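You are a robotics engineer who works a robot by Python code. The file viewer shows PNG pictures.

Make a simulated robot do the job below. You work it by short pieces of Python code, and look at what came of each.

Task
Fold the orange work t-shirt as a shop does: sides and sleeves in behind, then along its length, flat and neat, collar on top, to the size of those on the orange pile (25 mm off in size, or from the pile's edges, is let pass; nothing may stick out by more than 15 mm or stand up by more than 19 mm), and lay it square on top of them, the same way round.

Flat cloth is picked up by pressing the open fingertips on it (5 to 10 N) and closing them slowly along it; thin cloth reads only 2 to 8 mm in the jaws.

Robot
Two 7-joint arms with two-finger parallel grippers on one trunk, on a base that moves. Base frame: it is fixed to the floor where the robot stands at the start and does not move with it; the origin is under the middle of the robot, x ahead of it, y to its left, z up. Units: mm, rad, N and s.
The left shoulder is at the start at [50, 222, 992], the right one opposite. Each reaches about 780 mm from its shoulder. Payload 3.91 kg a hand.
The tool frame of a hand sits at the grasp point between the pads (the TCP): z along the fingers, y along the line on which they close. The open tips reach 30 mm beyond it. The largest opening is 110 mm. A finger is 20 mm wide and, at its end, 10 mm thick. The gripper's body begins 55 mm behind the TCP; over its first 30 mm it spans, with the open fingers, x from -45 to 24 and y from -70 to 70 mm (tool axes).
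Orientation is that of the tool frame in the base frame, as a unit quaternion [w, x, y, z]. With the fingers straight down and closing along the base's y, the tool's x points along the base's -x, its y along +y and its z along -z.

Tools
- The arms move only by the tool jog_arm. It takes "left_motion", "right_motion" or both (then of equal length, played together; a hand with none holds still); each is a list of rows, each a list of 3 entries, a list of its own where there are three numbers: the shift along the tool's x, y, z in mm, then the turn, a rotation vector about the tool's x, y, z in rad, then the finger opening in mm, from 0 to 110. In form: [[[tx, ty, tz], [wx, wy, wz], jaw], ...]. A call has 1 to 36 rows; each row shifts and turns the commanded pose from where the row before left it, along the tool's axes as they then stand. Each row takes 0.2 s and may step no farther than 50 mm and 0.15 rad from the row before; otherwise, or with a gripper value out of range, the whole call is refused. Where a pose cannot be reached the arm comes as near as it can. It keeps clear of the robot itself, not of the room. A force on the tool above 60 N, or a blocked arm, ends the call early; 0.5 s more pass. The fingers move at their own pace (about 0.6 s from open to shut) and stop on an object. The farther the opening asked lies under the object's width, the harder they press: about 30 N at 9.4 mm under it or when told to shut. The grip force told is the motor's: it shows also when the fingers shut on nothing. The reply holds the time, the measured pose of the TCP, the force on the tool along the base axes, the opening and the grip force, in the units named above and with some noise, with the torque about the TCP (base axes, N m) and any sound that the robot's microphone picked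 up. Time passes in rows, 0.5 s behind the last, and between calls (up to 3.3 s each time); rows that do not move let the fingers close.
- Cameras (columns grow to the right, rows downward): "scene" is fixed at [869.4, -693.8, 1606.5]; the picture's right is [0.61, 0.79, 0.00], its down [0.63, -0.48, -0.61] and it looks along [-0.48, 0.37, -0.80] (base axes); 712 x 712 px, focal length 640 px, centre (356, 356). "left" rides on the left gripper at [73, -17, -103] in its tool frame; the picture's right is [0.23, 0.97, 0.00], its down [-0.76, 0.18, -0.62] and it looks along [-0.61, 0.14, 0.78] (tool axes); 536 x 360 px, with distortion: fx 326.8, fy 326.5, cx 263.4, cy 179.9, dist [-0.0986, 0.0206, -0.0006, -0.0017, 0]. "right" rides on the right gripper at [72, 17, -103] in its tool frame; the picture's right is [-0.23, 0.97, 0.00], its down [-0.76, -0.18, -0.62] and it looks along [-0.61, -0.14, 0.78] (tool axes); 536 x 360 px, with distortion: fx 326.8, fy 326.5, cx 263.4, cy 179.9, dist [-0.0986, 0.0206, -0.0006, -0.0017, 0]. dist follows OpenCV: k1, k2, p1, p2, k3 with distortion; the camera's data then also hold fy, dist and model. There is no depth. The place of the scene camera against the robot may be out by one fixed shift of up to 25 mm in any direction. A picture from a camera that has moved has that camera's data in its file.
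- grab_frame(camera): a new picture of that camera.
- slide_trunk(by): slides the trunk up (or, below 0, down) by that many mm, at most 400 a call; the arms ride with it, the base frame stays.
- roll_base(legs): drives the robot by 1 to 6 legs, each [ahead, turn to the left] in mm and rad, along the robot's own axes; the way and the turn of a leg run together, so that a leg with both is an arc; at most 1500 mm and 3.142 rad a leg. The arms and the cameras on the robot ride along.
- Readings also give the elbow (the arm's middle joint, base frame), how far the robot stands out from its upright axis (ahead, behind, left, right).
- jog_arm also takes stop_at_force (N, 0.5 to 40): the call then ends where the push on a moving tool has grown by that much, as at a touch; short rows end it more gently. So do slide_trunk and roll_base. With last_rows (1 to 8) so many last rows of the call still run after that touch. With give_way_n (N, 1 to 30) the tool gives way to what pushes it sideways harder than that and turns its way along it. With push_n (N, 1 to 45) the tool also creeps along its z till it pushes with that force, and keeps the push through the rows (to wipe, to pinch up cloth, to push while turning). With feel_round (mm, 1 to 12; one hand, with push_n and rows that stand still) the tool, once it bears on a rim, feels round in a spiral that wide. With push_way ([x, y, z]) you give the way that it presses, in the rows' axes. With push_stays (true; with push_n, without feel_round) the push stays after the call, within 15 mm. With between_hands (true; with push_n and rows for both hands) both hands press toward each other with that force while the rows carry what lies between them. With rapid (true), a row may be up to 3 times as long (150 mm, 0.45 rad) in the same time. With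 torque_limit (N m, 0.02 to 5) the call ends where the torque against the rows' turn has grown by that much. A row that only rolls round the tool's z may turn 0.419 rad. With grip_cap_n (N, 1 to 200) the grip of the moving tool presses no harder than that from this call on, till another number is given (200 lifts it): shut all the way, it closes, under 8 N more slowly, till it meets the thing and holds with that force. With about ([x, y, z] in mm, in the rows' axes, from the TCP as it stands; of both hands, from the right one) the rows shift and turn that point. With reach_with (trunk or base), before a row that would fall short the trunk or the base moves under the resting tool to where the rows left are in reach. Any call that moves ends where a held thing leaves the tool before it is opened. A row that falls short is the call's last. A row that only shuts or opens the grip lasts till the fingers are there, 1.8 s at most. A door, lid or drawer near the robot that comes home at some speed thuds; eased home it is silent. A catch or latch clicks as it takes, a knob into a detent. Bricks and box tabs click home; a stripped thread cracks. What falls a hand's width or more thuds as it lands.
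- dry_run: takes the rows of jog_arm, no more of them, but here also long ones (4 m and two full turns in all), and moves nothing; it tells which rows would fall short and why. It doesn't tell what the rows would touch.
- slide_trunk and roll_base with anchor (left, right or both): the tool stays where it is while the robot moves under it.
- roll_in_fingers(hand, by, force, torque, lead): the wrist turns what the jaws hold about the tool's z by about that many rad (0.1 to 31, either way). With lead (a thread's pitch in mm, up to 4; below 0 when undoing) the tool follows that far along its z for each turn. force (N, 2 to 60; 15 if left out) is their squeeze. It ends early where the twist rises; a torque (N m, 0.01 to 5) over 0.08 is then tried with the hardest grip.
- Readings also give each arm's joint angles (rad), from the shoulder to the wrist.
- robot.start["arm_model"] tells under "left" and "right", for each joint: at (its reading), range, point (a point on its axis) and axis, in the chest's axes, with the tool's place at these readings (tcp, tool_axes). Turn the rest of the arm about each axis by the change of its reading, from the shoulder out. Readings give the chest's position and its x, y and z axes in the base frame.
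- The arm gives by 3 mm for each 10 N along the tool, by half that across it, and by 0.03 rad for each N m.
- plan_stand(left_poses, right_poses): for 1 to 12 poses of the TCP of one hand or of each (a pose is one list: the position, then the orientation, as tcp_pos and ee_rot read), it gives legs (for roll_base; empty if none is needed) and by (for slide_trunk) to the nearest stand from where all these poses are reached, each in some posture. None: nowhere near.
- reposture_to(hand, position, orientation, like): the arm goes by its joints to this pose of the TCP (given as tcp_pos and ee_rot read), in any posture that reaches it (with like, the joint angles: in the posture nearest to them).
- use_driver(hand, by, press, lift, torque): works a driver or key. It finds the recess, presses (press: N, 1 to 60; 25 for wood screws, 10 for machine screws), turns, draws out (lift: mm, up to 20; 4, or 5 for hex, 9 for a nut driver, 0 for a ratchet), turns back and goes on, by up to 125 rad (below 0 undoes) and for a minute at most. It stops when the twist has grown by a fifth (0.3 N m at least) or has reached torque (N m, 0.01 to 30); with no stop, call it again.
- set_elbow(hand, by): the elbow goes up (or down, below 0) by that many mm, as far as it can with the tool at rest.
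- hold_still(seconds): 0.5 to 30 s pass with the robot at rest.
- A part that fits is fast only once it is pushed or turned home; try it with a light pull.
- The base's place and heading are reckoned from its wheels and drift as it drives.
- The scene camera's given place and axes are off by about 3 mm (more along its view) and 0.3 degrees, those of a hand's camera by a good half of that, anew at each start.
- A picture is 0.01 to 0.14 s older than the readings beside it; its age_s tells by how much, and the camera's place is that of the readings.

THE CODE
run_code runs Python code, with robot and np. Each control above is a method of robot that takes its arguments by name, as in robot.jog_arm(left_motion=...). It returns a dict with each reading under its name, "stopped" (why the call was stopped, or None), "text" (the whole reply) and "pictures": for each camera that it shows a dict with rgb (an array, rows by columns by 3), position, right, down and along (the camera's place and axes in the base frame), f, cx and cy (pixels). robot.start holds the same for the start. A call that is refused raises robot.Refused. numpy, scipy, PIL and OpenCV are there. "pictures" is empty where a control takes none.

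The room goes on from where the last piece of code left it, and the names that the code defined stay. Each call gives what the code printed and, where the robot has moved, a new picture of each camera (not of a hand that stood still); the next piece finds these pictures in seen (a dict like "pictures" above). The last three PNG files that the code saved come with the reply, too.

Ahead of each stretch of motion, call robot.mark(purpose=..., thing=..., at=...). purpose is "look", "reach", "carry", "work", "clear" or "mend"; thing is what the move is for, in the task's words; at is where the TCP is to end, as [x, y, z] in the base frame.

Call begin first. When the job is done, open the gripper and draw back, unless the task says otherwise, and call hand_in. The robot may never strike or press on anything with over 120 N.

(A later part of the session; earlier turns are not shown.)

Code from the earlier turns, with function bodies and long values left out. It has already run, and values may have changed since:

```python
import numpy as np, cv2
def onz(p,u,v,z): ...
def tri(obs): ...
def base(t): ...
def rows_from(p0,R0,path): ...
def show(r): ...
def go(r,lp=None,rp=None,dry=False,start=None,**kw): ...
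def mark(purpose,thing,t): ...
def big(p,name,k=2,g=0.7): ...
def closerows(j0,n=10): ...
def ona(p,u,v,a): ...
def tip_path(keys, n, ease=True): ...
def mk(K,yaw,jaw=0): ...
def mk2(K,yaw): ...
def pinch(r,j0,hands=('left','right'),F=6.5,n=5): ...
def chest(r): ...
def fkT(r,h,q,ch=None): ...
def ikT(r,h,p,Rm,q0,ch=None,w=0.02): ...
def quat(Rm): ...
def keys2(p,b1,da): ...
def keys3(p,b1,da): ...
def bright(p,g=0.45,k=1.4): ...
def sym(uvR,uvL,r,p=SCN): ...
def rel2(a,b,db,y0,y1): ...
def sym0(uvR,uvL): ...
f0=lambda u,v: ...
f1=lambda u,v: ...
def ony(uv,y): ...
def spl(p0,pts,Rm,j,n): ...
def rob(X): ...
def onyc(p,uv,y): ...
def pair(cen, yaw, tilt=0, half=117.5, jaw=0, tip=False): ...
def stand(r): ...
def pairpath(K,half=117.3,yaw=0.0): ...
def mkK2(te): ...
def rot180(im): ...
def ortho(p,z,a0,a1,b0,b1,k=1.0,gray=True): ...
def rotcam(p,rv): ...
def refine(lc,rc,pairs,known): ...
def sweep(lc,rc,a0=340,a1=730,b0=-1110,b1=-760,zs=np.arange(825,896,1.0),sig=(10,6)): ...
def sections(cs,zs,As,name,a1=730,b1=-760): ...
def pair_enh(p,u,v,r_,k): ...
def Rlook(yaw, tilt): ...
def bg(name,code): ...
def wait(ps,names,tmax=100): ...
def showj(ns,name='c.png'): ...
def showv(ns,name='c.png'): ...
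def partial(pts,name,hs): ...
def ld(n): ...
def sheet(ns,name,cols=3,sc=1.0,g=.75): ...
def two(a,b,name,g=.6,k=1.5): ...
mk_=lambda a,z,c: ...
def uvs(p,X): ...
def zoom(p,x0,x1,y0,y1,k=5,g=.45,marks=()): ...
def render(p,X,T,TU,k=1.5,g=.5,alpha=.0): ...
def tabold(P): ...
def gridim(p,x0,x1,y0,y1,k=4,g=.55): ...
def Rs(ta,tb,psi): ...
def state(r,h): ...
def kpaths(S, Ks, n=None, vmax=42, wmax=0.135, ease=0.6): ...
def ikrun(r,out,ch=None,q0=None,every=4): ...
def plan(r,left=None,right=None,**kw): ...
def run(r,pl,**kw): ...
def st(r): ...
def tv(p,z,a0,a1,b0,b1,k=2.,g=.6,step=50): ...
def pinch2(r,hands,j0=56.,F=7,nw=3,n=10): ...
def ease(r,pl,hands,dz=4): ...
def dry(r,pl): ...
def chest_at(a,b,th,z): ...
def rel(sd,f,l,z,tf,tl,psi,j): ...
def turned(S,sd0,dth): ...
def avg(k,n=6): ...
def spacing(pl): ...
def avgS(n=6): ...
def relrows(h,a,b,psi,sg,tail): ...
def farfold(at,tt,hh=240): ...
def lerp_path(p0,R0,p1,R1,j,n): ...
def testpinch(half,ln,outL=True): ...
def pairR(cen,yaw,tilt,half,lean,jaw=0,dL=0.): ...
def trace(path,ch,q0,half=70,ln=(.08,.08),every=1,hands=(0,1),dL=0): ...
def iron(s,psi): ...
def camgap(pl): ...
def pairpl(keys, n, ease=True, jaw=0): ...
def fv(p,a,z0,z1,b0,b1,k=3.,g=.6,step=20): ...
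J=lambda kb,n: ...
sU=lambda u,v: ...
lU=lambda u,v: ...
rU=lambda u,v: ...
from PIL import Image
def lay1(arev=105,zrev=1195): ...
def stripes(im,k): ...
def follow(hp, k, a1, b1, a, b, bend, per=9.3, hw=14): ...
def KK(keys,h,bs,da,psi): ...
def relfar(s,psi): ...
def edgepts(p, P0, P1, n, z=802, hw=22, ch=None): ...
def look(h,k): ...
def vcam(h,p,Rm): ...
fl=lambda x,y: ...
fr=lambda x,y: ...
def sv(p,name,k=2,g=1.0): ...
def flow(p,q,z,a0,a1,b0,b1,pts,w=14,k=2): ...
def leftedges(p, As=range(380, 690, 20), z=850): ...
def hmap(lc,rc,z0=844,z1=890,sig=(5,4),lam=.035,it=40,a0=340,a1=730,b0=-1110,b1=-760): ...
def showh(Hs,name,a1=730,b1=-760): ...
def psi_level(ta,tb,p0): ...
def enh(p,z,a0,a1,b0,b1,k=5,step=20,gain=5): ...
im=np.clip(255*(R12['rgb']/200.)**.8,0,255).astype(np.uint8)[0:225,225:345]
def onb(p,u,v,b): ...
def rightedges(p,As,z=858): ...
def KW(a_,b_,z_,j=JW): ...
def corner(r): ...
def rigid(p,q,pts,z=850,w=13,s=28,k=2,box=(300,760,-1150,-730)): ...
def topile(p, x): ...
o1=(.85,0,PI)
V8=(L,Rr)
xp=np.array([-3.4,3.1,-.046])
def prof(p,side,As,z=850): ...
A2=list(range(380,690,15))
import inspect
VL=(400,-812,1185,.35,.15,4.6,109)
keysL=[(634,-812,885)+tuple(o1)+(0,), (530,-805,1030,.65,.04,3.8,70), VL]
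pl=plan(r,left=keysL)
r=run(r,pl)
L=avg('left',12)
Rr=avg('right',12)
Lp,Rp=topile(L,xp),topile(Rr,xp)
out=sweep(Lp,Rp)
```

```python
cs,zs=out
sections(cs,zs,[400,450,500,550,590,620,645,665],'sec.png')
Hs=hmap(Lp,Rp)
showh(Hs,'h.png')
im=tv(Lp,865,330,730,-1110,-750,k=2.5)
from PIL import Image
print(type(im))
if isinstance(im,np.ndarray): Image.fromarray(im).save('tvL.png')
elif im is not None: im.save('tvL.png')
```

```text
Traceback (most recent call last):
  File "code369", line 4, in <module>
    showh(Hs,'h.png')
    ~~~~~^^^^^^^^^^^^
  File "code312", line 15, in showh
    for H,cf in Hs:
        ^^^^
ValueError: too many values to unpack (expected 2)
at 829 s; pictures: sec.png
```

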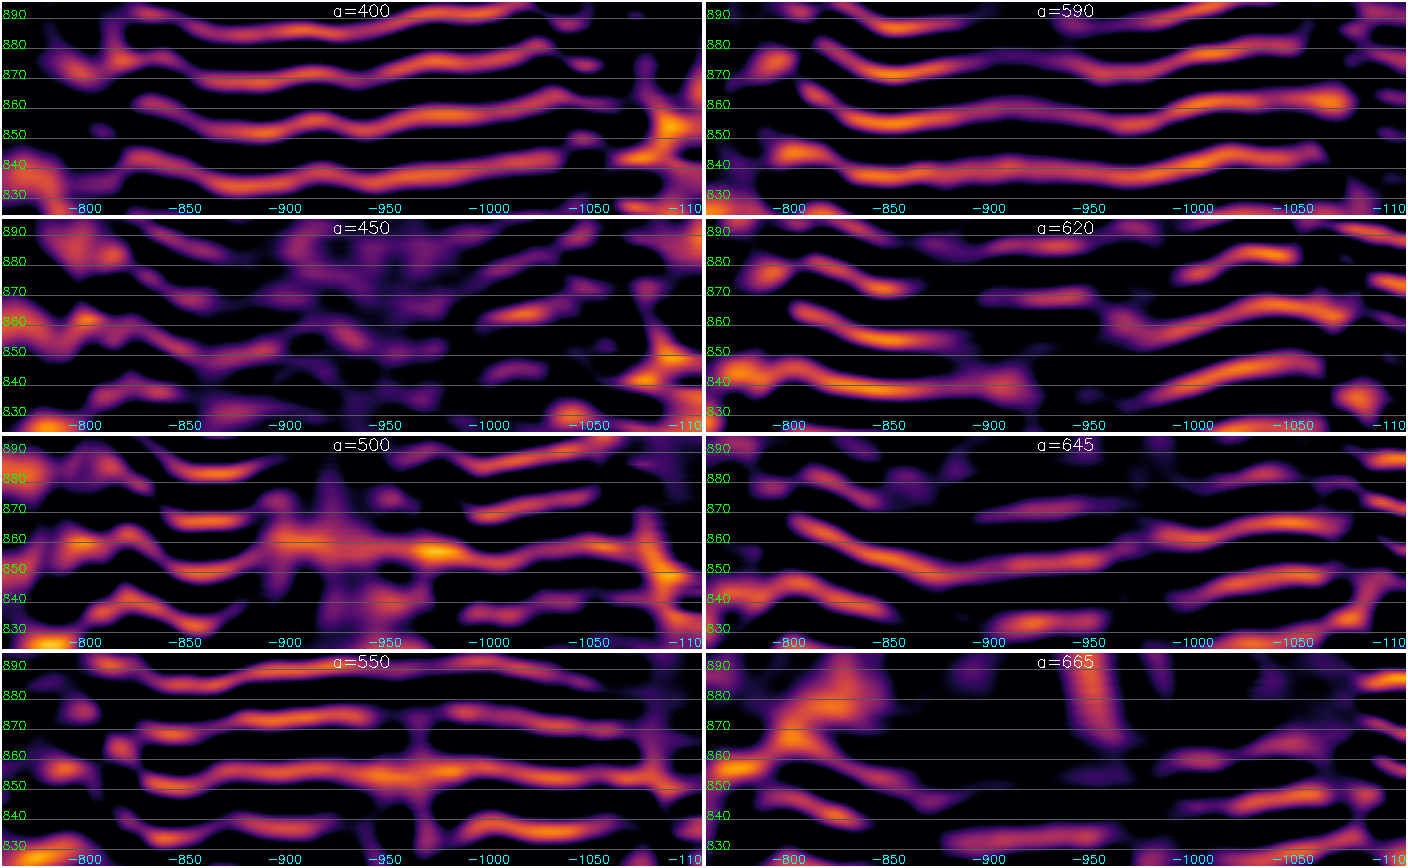

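```python
showh([Hs],'h.png')
H,cf=Hs
print(H.shape, np.nanpercentile(H[60:320,50:310],[5,25,50,75,95,99]))
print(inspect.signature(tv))
im=tv(Lp,865,330,730,-1110,-750,k=2.5)
print(type(im))
if isinstance(im,np.ndarray): Image.fromarray(im).save('tvL.png')
elif im is not None: im.save('tvL.png')
im=tv(Rp,865,330,730,-1110,-750,k=2.5)
if isinstance(im,np.ndarray): Image.fromarray(im).save('tvR.png')
elif im is not None: im.save('tvR.png')
from math import *
for z in (850,860,868):
    print(z,prof(Lp,'L',A2,z)); print(z,prof(Rp,'R',A2,z))
```

```text
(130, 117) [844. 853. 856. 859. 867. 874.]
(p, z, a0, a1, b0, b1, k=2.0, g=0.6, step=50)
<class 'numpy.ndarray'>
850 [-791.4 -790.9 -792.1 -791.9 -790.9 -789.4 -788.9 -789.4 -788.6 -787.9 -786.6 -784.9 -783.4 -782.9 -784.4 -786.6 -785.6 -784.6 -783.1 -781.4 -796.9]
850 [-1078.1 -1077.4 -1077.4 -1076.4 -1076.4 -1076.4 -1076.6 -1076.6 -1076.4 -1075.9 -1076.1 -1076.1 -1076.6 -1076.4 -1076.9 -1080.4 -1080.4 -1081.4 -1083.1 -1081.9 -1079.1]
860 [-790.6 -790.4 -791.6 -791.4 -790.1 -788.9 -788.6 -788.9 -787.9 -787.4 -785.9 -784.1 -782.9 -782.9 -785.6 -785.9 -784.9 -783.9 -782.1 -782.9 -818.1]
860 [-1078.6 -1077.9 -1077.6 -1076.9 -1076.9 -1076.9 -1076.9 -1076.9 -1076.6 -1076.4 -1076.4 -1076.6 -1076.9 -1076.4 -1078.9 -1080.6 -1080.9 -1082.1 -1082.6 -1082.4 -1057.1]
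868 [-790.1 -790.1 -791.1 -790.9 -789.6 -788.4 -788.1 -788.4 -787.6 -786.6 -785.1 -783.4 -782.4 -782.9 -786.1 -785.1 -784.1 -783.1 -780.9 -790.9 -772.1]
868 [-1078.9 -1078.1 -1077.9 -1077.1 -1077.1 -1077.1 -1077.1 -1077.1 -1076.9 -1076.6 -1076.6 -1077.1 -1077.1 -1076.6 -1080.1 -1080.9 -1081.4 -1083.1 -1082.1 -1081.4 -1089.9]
at 829 s; pictures: h.png, tvL.png, tvR.png
```

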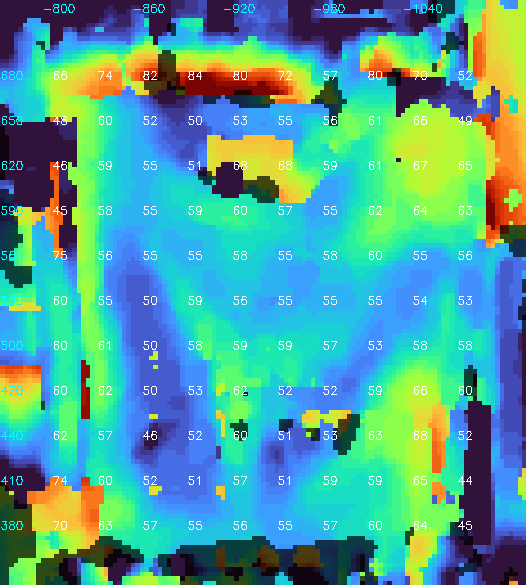

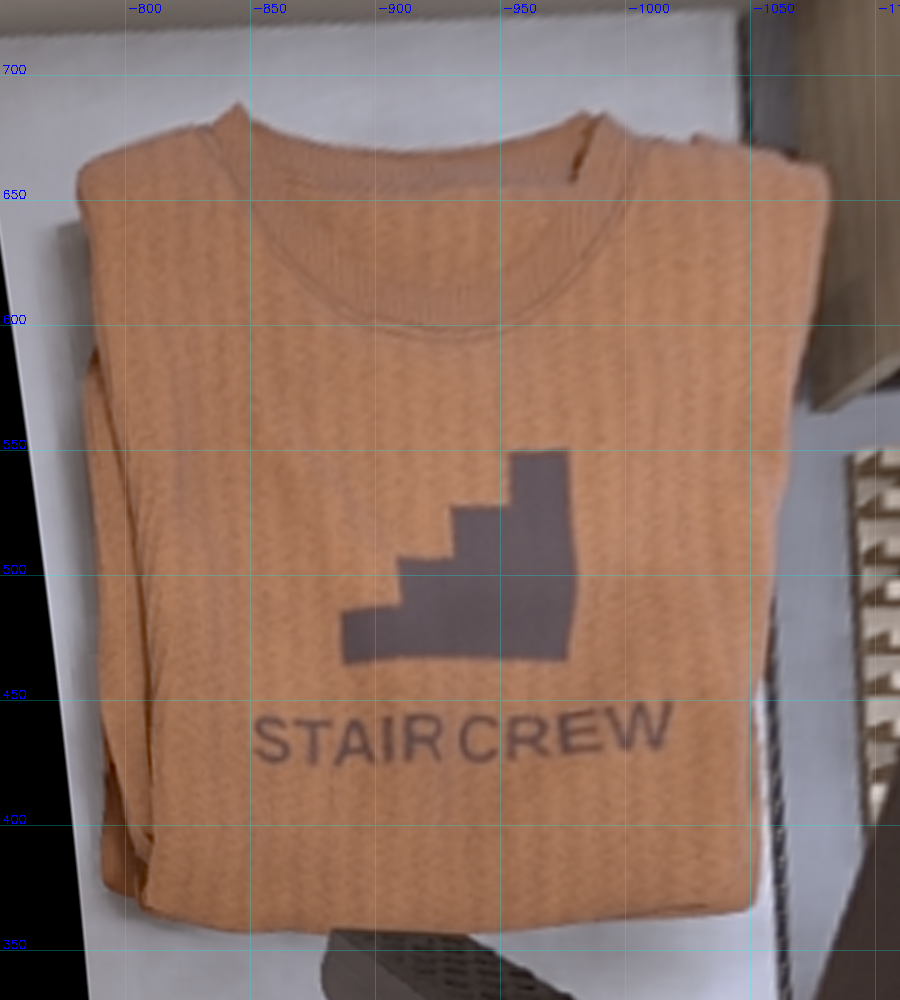

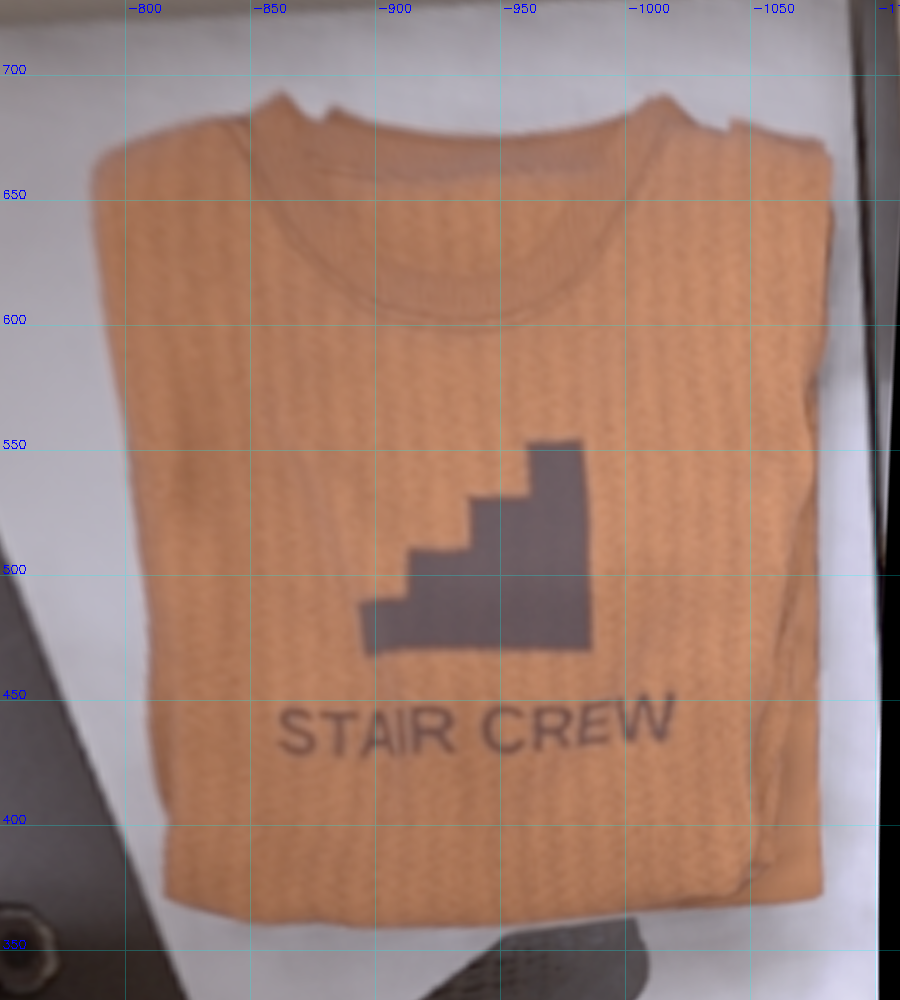

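```python
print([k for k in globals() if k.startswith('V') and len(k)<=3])
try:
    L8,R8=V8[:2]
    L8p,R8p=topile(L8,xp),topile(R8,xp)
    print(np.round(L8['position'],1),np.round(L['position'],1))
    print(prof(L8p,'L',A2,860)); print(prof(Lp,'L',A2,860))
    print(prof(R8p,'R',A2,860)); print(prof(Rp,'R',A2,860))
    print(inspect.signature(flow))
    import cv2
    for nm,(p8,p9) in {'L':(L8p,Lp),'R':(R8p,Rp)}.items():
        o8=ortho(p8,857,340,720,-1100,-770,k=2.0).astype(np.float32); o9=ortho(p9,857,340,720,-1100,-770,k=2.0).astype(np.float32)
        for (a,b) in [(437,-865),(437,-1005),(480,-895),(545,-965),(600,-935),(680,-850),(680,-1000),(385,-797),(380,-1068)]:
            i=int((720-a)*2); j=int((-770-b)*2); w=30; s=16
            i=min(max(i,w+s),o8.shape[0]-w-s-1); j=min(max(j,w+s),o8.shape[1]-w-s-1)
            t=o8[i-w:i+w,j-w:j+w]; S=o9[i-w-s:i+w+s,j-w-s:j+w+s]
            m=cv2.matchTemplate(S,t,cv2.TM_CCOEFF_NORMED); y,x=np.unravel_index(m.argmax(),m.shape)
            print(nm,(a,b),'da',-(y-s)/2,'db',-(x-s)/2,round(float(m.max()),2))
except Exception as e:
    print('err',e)
```

```text
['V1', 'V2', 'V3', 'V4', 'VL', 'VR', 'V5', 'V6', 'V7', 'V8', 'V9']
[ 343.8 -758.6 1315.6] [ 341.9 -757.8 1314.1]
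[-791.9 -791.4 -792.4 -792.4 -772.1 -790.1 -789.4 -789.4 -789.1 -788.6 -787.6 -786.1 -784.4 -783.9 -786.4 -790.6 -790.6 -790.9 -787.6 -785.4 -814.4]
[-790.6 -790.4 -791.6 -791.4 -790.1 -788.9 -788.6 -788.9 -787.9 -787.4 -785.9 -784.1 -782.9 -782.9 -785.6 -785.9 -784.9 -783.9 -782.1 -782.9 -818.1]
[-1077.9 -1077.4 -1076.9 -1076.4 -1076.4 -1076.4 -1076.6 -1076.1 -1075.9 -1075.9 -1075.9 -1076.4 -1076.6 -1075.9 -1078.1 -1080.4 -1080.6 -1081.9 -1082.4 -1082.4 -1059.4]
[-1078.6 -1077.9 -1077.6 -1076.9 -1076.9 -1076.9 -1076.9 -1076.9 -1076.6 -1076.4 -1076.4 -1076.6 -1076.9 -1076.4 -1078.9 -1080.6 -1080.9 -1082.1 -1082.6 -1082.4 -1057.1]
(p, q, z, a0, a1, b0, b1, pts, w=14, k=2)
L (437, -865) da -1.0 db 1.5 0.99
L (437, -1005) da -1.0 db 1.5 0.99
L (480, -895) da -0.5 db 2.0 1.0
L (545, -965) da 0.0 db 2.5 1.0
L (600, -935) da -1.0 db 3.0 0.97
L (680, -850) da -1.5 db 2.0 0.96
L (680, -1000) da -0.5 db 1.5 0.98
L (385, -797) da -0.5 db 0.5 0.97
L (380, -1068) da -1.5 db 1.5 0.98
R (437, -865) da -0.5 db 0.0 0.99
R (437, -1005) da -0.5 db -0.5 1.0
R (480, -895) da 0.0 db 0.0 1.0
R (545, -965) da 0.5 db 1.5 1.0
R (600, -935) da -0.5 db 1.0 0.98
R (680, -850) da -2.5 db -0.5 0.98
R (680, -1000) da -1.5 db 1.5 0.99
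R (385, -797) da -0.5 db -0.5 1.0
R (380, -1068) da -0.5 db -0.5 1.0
at 829 s; pictures: none, as the robot has not moved
```

```python
a=tv(Lp,858,350,690,-850,-760,k=3.5,step=10)
b=tv(Rp,858,350,690,-1105,-1015,k=3.5,step=10)
Image.fromarray(np.hstack([a,b])).save('edges.png')
print(state(r,'left'),state(r,'right'))
```

```text
[ 398.66322689 -812.04174947 1184.00235127    0.35541968    0.14944134    4.59858059  107.        ] [  399.57919974 -1035.32619746  1184.78162654     0.34854287    -0.19859357    -4.59556243   108.5       ]
at 829 s; pictures: edges.png
```

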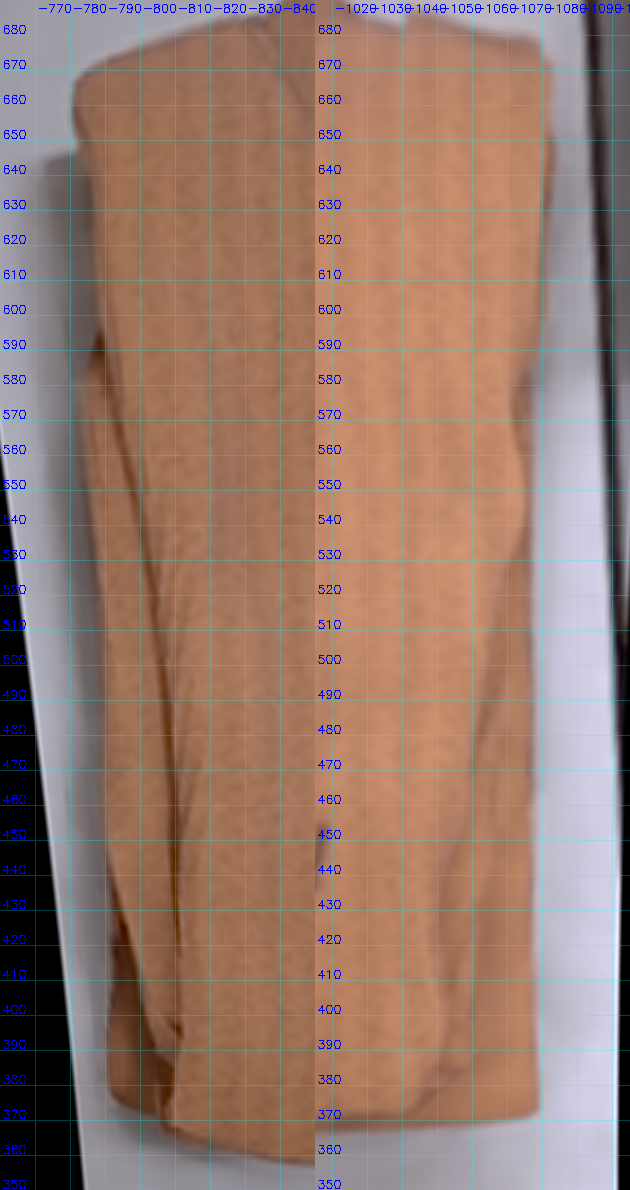

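Request:
hand_in()

```text
Handed in.
```

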